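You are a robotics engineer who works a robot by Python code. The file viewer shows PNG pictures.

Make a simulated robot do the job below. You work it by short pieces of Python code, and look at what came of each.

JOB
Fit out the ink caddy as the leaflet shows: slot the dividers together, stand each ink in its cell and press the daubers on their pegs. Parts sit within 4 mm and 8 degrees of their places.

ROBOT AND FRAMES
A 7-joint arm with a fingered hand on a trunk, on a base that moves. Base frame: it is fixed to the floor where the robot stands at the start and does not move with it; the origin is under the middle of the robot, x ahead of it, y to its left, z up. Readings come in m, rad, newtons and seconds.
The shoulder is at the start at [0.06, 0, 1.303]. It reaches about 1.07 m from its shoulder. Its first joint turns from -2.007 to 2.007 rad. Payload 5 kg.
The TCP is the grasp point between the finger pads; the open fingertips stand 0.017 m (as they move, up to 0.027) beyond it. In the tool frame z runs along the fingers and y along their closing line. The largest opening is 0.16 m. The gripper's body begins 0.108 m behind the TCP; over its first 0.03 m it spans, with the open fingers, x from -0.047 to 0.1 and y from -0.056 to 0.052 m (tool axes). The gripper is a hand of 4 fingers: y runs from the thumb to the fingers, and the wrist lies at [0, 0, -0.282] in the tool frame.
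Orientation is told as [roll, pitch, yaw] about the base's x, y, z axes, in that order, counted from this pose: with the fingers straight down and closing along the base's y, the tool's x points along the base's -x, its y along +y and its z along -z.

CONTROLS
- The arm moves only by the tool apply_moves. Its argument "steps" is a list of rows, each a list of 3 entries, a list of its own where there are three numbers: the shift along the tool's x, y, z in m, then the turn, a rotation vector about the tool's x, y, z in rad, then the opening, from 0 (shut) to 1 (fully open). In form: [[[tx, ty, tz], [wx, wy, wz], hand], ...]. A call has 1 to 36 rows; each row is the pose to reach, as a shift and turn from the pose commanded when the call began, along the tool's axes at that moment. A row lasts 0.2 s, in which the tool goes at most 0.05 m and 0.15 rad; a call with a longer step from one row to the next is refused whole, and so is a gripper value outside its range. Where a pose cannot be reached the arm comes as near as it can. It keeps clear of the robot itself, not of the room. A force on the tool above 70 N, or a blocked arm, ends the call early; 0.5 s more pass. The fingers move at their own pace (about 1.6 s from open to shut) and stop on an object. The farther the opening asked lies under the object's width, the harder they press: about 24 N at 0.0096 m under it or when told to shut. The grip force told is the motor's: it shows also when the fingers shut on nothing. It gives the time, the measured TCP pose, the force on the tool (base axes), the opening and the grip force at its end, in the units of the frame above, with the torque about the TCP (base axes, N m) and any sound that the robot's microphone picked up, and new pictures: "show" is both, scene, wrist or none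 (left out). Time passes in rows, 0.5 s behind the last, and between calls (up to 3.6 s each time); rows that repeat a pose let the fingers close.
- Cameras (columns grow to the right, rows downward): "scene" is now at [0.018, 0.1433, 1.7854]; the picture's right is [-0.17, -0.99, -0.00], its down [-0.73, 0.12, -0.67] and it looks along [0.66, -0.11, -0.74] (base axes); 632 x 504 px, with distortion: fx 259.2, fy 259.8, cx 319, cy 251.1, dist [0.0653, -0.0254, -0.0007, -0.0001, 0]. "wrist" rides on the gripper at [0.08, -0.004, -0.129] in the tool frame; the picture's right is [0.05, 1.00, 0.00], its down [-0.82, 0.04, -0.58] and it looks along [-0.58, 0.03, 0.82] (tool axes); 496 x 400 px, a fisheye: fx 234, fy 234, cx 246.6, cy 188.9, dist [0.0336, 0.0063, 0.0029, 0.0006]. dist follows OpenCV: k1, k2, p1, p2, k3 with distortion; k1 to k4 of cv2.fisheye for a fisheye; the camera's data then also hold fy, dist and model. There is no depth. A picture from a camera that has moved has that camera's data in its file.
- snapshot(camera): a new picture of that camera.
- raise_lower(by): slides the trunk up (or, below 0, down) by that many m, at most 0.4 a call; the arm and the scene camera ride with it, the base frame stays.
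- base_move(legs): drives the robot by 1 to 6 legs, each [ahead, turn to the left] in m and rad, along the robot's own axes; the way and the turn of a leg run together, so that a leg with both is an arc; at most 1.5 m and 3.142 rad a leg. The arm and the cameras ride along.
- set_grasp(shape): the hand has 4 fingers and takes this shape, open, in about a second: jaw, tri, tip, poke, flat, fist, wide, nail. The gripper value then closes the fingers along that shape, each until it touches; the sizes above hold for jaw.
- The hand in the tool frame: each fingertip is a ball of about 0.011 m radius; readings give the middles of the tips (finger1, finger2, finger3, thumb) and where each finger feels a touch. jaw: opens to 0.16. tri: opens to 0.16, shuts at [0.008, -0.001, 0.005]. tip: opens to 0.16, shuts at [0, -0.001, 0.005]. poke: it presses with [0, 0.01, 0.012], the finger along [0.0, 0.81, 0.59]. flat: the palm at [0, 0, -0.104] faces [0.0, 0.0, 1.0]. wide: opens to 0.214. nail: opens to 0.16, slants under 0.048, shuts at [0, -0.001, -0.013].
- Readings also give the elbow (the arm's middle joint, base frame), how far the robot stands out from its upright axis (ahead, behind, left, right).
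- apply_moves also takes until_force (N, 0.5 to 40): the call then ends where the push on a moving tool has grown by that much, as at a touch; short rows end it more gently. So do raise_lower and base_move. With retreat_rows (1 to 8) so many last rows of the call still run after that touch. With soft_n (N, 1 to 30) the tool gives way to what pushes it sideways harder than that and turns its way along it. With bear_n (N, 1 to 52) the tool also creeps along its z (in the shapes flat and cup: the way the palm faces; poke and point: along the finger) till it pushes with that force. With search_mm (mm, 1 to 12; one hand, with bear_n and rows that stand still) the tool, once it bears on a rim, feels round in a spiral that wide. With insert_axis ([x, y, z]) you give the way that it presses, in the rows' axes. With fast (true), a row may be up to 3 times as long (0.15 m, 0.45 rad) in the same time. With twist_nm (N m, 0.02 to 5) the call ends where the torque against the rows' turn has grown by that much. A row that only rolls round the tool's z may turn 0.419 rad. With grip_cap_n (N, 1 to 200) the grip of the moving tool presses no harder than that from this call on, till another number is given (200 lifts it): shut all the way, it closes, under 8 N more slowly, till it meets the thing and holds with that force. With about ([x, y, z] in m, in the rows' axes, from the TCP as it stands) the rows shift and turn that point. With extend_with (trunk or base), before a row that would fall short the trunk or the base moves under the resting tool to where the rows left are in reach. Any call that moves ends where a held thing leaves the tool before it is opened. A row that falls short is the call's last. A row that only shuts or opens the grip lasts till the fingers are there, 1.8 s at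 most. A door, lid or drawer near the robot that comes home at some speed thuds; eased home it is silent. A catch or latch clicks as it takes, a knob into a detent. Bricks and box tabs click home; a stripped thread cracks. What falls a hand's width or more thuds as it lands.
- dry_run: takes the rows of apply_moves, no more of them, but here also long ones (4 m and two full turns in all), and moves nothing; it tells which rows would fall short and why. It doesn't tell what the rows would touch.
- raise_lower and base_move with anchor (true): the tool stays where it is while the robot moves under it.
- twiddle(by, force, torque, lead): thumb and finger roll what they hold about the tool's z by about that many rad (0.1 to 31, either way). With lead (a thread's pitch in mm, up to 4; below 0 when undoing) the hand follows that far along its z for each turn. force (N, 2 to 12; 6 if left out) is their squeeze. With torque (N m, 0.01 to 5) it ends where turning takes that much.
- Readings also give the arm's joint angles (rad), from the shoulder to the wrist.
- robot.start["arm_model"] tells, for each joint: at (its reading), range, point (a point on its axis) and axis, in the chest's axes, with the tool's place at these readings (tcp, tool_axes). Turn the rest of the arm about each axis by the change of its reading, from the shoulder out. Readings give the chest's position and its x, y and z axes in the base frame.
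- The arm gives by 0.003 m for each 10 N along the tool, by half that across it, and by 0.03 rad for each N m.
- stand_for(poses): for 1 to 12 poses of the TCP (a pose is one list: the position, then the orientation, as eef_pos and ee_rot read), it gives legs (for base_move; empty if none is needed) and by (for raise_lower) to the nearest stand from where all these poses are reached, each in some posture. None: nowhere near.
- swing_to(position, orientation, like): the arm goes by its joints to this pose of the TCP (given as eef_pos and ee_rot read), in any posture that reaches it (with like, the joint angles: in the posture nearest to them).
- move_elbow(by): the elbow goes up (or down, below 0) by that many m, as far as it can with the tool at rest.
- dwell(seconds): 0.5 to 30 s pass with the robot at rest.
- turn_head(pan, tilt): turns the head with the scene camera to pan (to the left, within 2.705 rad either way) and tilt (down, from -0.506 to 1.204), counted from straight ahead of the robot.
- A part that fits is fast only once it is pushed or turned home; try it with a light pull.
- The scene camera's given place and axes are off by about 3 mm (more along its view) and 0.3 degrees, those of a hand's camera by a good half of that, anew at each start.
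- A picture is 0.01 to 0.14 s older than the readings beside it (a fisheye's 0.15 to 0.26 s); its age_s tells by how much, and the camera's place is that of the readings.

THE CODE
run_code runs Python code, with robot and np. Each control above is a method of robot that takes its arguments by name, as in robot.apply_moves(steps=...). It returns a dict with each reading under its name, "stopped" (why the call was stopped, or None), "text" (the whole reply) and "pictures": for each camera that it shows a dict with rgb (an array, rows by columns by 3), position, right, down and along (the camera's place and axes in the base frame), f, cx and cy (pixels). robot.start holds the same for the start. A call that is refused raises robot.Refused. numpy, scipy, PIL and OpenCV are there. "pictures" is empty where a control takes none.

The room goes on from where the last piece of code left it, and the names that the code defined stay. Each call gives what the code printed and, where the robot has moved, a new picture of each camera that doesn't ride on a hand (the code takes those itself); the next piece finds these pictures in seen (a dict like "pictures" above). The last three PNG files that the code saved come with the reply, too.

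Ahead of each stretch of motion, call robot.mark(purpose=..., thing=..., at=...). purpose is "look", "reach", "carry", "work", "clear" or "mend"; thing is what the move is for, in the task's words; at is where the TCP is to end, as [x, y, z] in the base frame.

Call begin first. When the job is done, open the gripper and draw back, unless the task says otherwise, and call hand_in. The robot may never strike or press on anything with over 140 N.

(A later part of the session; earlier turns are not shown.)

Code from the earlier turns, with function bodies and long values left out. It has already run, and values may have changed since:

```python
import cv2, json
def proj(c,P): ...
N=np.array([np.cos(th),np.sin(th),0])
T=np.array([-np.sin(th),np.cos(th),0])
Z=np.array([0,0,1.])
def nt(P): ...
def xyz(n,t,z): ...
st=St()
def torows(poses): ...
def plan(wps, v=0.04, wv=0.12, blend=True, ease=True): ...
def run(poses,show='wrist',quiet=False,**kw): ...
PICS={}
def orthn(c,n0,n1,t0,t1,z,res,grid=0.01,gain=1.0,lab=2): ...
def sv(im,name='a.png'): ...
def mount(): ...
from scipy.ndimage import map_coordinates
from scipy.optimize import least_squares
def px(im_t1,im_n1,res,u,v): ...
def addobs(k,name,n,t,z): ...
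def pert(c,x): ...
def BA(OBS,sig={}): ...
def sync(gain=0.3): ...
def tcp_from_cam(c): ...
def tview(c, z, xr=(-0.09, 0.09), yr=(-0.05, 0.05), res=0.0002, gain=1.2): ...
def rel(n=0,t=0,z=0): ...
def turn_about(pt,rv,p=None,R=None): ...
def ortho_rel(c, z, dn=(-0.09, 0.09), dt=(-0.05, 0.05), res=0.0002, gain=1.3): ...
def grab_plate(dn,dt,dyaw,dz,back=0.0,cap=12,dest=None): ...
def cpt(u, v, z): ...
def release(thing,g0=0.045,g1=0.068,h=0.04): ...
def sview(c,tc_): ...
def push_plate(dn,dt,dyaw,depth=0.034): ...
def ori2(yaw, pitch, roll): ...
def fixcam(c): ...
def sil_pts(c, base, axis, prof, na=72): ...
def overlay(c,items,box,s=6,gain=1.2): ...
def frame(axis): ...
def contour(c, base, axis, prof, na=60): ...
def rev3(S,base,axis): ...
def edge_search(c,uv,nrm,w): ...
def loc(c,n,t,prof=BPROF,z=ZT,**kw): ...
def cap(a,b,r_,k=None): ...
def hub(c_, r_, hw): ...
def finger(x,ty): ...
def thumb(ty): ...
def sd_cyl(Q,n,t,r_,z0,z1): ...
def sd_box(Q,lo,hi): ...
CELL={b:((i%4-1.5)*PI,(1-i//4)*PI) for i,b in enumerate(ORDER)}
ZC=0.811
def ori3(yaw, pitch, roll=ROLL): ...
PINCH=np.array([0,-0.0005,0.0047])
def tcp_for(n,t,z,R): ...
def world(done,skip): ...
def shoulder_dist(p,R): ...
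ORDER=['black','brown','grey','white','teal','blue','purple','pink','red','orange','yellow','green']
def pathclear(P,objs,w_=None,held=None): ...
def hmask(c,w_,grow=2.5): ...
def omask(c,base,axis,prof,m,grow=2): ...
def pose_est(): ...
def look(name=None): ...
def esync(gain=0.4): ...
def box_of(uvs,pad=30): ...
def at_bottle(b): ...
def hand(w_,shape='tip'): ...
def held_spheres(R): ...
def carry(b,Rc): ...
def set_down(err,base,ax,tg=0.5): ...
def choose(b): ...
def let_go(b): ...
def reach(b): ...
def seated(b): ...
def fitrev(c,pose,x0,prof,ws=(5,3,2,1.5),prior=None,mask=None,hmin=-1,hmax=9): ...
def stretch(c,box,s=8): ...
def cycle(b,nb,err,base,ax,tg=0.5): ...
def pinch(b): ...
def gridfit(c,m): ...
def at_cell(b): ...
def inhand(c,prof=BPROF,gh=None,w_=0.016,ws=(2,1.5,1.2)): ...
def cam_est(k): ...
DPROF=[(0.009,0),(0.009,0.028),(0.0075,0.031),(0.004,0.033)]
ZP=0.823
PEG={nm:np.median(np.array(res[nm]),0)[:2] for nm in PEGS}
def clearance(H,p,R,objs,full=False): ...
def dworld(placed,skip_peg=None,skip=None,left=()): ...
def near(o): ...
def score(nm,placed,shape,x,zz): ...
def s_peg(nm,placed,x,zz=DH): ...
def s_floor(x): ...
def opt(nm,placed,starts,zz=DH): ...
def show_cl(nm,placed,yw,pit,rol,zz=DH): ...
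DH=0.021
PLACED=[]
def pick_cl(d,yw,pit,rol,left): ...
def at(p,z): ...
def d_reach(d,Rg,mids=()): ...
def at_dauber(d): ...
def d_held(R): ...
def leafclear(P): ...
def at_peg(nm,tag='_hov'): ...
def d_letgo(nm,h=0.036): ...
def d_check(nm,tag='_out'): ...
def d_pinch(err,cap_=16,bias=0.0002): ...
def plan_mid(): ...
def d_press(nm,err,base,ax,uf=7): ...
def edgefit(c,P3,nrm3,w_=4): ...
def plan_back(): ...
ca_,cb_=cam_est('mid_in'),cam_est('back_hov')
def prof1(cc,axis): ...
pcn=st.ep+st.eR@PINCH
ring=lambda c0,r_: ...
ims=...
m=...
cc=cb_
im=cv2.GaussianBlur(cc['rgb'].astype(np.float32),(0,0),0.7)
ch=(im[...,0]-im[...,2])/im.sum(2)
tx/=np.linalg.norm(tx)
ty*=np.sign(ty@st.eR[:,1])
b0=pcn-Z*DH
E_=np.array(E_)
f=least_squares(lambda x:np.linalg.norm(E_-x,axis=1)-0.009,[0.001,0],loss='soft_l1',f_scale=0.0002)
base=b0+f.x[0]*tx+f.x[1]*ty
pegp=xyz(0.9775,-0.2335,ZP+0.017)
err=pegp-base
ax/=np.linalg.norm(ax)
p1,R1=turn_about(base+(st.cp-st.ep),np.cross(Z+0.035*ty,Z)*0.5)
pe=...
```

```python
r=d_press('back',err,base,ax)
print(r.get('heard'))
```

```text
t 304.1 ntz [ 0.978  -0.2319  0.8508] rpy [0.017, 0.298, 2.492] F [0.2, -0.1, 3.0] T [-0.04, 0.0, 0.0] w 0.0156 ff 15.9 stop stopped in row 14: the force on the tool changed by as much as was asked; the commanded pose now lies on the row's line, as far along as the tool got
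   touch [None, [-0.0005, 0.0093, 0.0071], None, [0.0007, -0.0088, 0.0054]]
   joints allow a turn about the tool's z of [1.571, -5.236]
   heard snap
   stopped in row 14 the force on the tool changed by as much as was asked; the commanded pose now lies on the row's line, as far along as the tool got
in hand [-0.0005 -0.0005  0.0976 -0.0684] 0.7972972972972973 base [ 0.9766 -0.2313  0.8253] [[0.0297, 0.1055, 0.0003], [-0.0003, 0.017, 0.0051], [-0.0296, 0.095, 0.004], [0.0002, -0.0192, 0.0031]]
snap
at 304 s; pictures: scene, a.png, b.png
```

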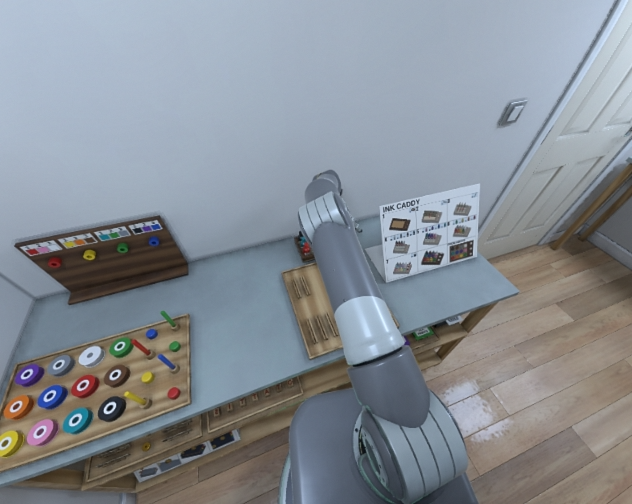

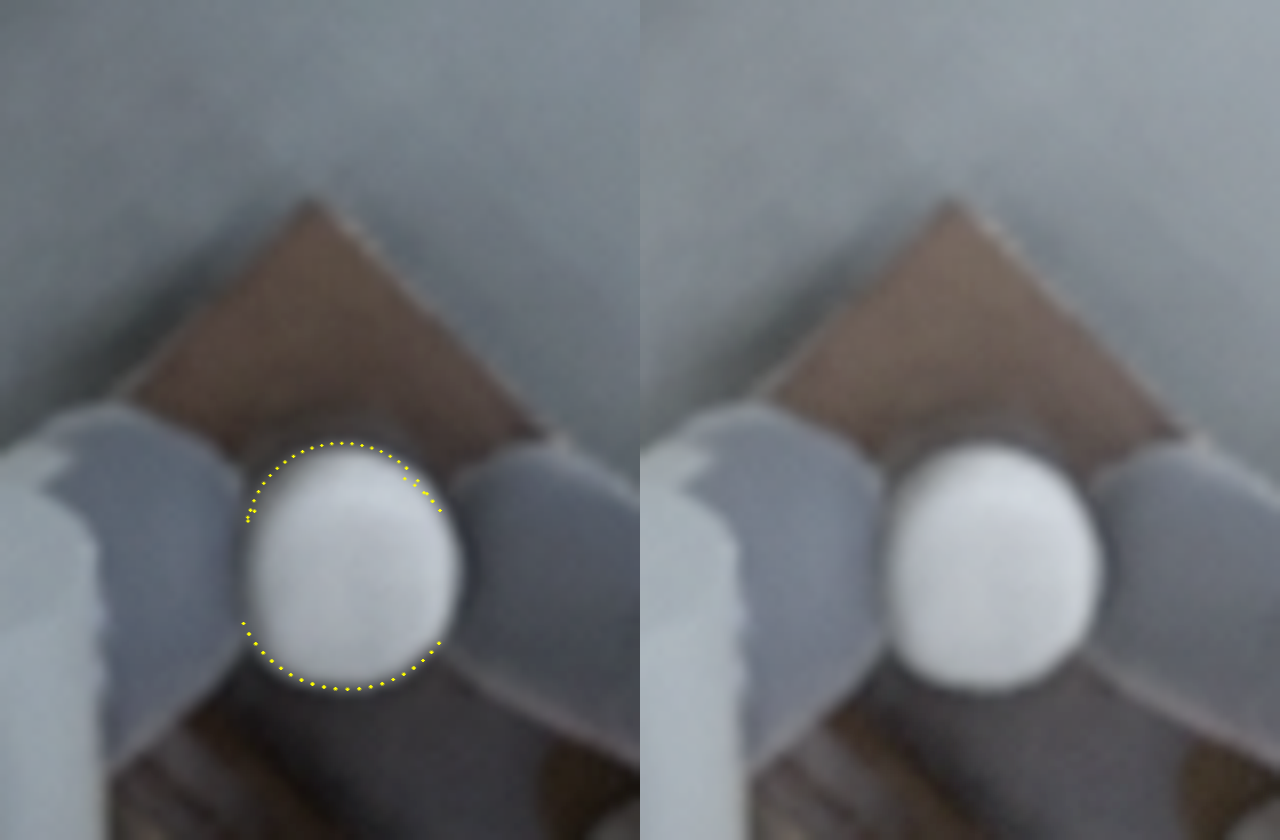

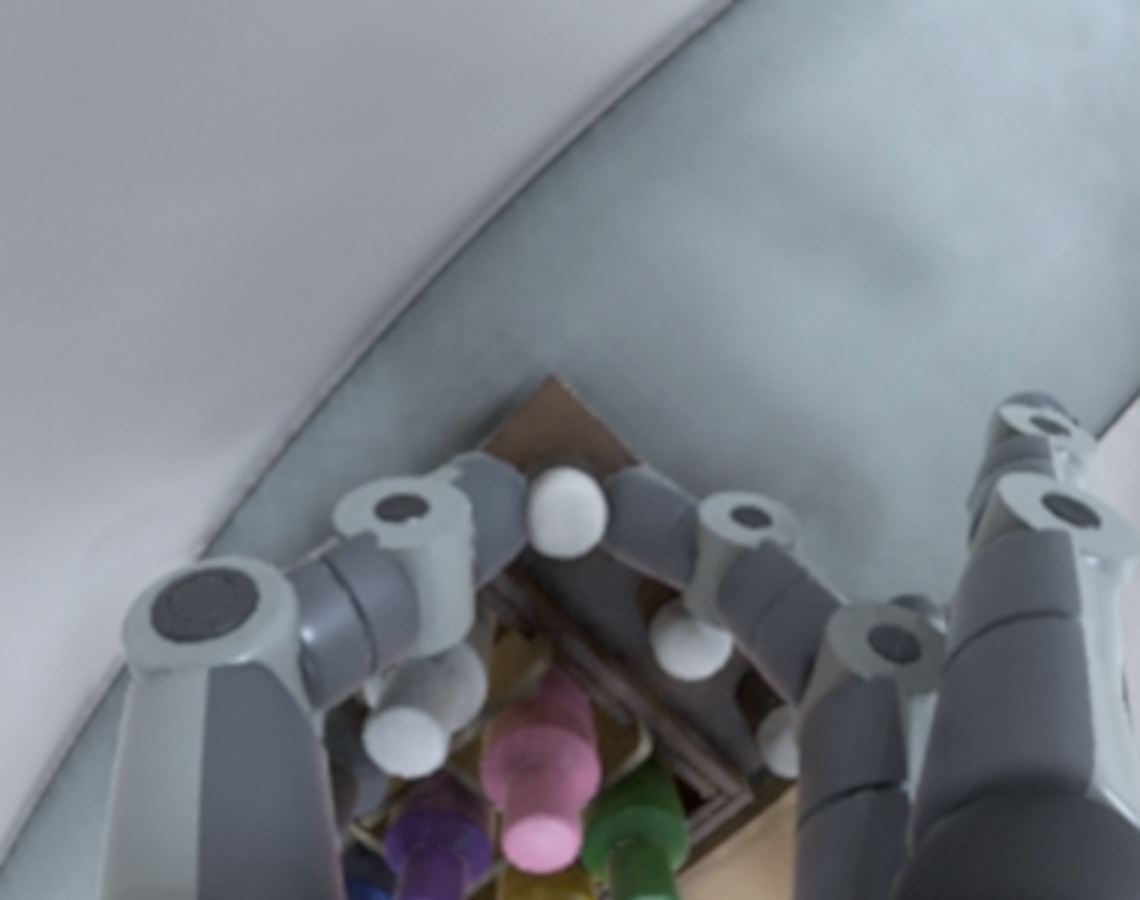

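```python
p0=st.cp.copy();pf=xyz(0.865,-0.115,0.975)
rows=[(p0+Z*0.001,st.cR,0.135),(p0+Z*0.005,st.cR,0.14),(p0+Z*0.016,st.cR,0.14),(p0+Z*0.038,st.cR,0.14),(p0+Z*0.064-N*0.004,st.cR,0.14)]
q0_=rows[-1][0]
for f_,g_ in((0.12,0.16),(0.33,0.25),(0.56,0.4),(0.77,0.55),(0.92,0.7),(1.0,0.85),(1.0,1.0)):
    p_=q0_+(pf-q0_)*f_;p_[2]=q0_[2]+(pf[2]-q0_[2])*min(1,f_**0.6);rows.append((p_,st.cR,g_))
o=dworld(PLACED,'back');cl=pathclear(rows,o);print(cl,leafclear(rows),[round(np.linalg.norm(a[0]-b[0]),3) for a,b in zip(rows,rows[1:])])
print([ (round(clearance(hand(0.16*q[2]),q[0],q[1],o)[0]*1000,1),clearance(hand(0.16*q[2]),q[0],q[1],o)[1]) for q in rows])
t_=robot.dry_run(steps=torows(rows))['text'];assert t_.startswith('every row'),t_
assert cl[0]>0.002
robot.mark(purpose="clear",thing="dauber",at=list(pf))
r=run(rows);PLACED.append('back')
c=look('final');sv(overlay(c,[],(0,0,496,400),2),'b.png')
uv=proj(c,[xyz(n_,t_,z_) for n_ in(0.874,1.0) for t_ in(-0.256,-0.05) for z_ in(0.803,0.88)])
sv(overlay(c,[],box_of([uv],8),5),'a.png')
```

```text
(np.float64(0.0033637564221316576), 'mid') 86.6 [np.float64(0.004), np.float64(0.011), np.float64(0.022), np.float64(0.026), np.float64(0.026), np.float64(0.036), np.float64(0.039), np.float64(0.035), np.float64(0.025), np.float64(0.013), np.float64(0.0)]
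[(np.float64(3.5), 'mid'), (np.float64(4.9), 'mid'), (np.float64(6.3), 'wall'), (np.float64(6.3), 'wall'), (np.float64(10.3), 'wall'), (np.float64(22.8), 'wall'), (np.float64(45.3), 'wall'), (np.float64(63.1), 'purple'), (np.float64(71.5), 'blue'), (np.float64(77.2), 'teal'), (np.float64(80.6), 'teal'), (np.float64(81.1), 'teal')]
t 307.5 ntz [ 0.8641 -0.1152  0.9744] rpy [0.017, 0.298, 2.492] F [0.5, -0.6, 1.0] T [0.0, -0.03, 0.0] w 0.1597 ff 0.0 stop None
   joints allow a turn about the tool's z of [2.094, -5.585]
at 308 s; pictures: scene, b.png, a.png
```

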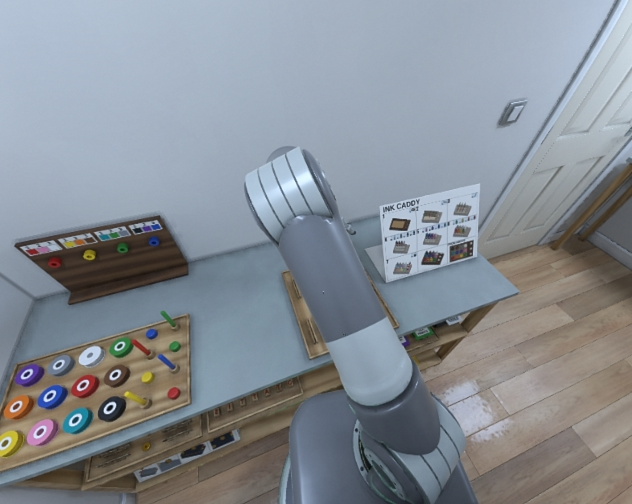

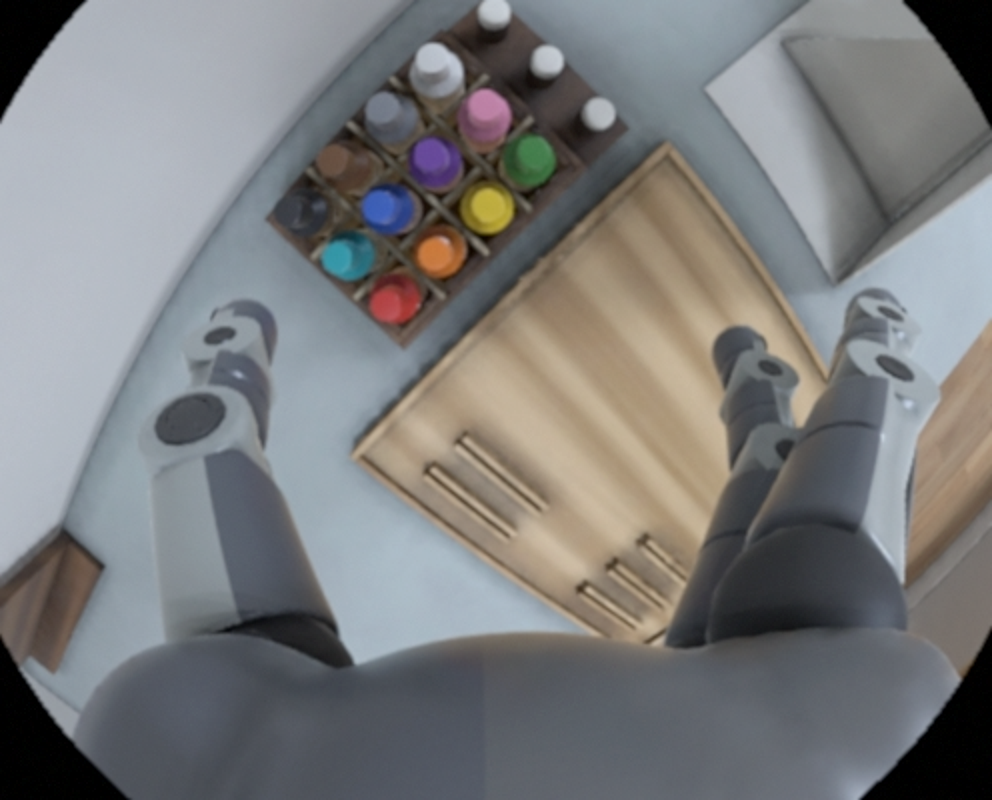

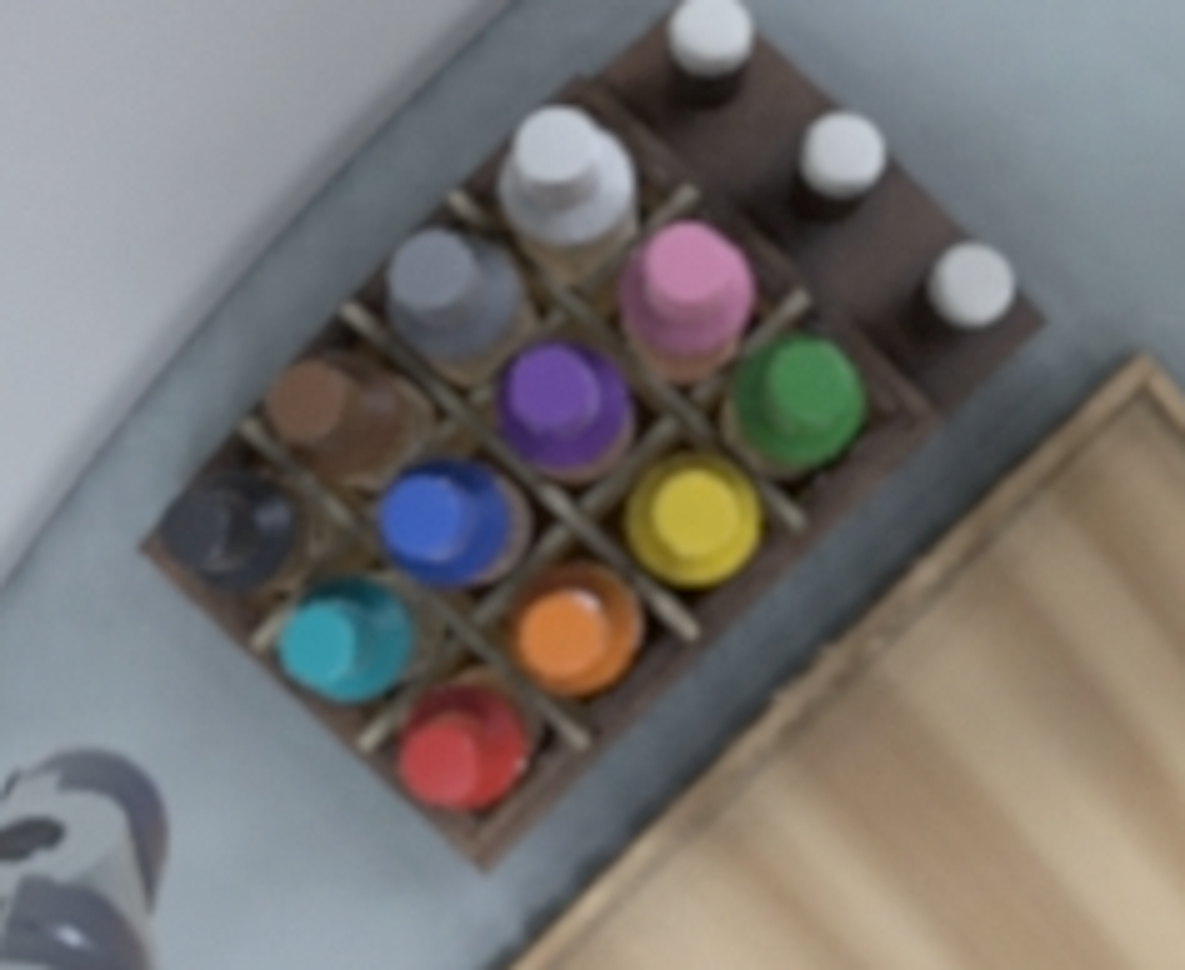

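```python
cc=cam_est('final');off={}
for b in ORDER:
    n_,t_=nt(cpt(*CELL[b],0))[:2]
    x,q,uv=loc(cc,n_,t_,z=ZC,ws=(3,2,1.5),hmin=0.035);off[b]=(x-np.array([n_,t_]),q)
mean=np.mean([v[0] for v in off.values()],0);print('common',mean)
for b,(d_,q) in off.items(): print(b,np.round((d_-mean)*1000,1),round(q,2))
for nm in PEG:
    x,q,uv=fitrev(cc,lambda x:(xyz(x[0],x[1],ZP+0.0018),Z),PEG[nm]+mean,DPROF,ws=(3,2,1.5),hmin=0.02);print(nm,np.round((x-PEG[nm]-mean)*1000,1),round(q,2))
top=orthn(cc,0.862,1.012,-0.268,-0.04,0.86,0.00025,grid=0.01,gain=1.3)
lf=np.ascontiguousarray(PICS['leaf1']['rgb'][0:62,92:195][::-1,::-1]);lf=cv2.resize(lf,(top.shape[1],int(top.shape[1]*62/103)),interpolation=cv2.INTER_CUBIC)
sv(np.vstack([top,lf]),'a.png')
```

```text
common [0.0009 0.0014]
black [ 1.5 -0.3] 0.68
brown [0.5 0.3] 0.78
grey [-0.3 -0.3] 0.86
white [-0.   0.3] 1.0
teal [-0.2  0.2] 0.85
blue [1.4 1.7] 0.71
purple [-0.1  1.3] 0.58
pink [-0.7 -0.2] 0.89
red [-0.2  0.8] 0.75
orange [-0.7 -2.6] 0.59
yellow [-2.  -0.9] 0.93
green [ 0.9 -0.2] 0.83
back [-1.2  0.6] 1.0
mid [-0.5  0.1] 0.97
front [0.1 0.4] 0.99
at 308 s; pictures: a.png
```

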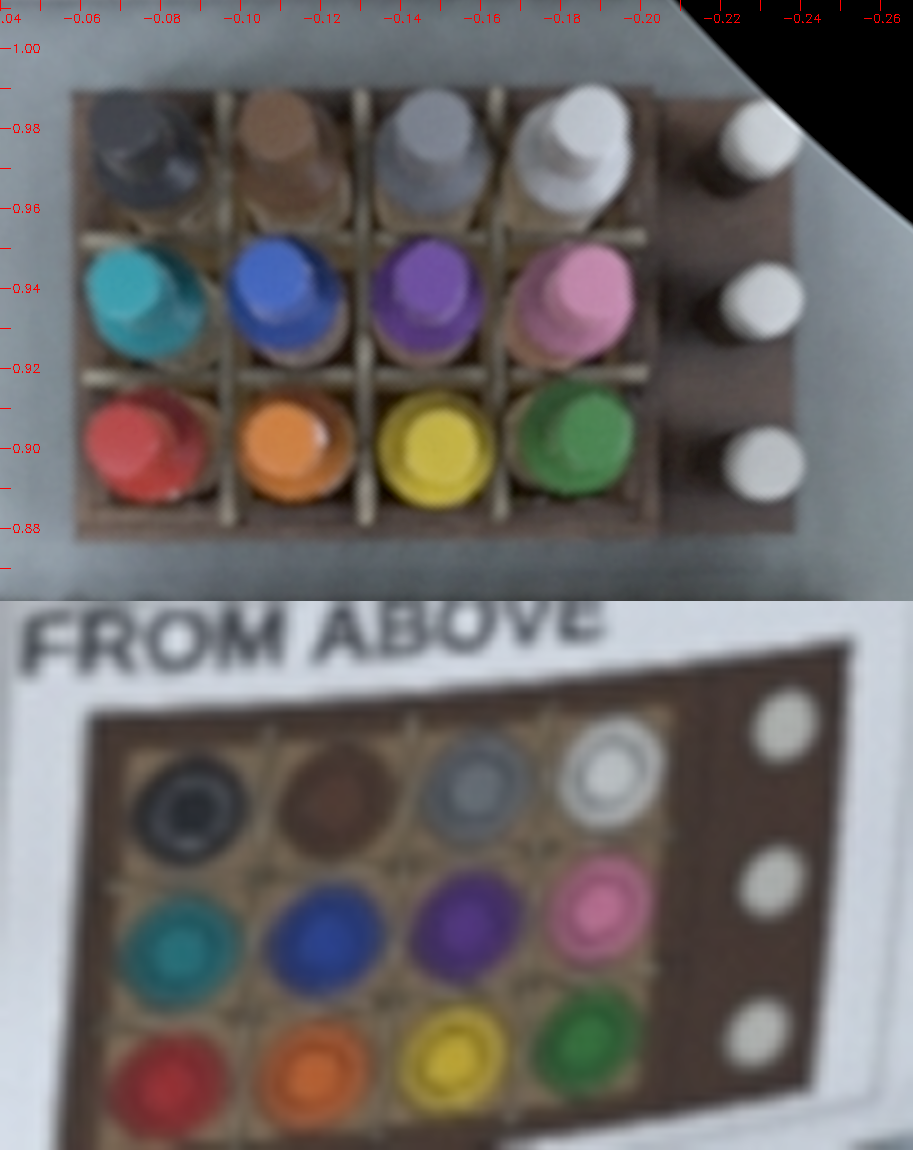

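```python
pf=xyz(0.77,-0.105,1.02)
P=plan([(pf,None,1.0)],v=0.04);print(pathclear(P,dworld(PLACED)),leafclear(P))
t_=robot.dry_run(steps=torows(P))['text'];assert t_.startswith('every row'),t_
robot.mark(purpose="clear",thing="ink caddy",at=list(pf))
r=run(P);c=look('final2');sv(overlay(c,[],(0,0,496,400),2),'a.png')
```

```text
(np.float64(0.0863210863030039), 'teal') 104.9
t 308.8 ntz [ 0.7676 -0.1047  1.0204] rpy [0.015, 0.297, 2.493] F [0.1, 0.4, -0.6] T [-0.02, 0.01, -0.05] w 0.1597 ff 0.1 stop None
   joints allow a turn about the tool's z of [2.443, -5.585]
at 309 s; pictures: scene, a.png
```

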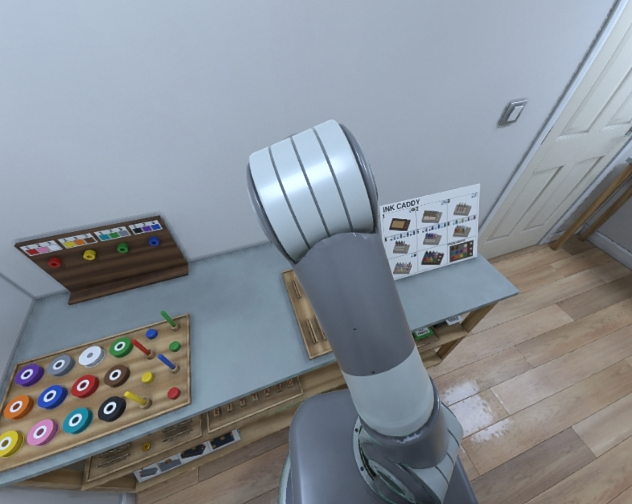

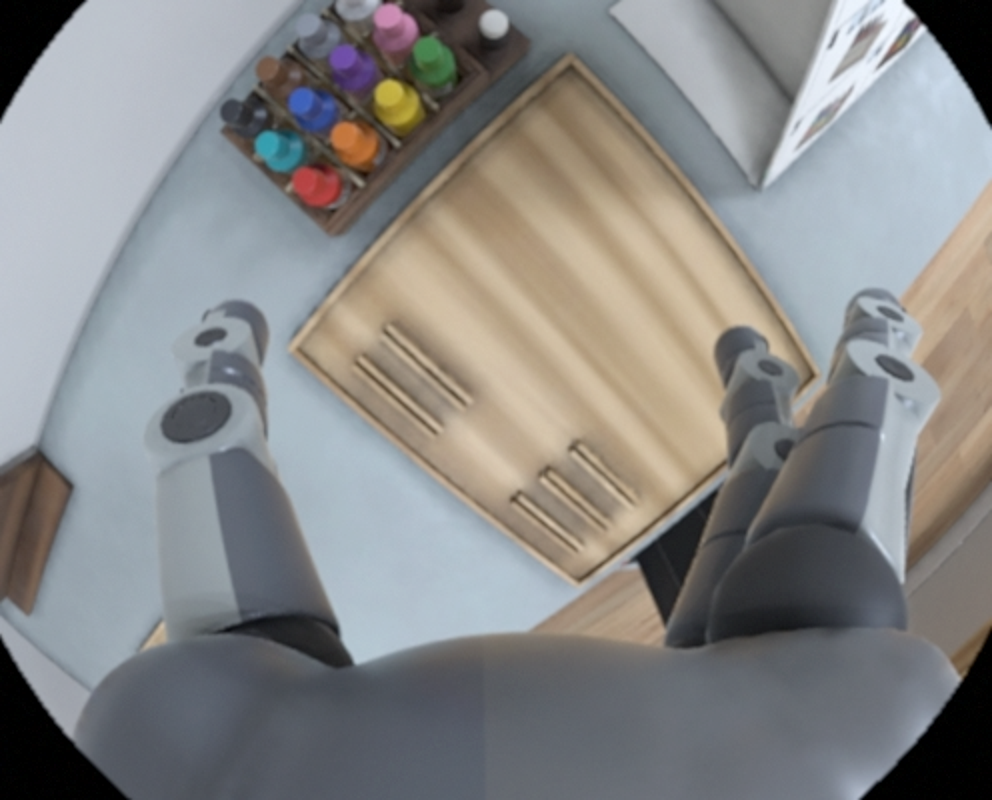

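Request:
hand_in()

```text
Handed in.
```

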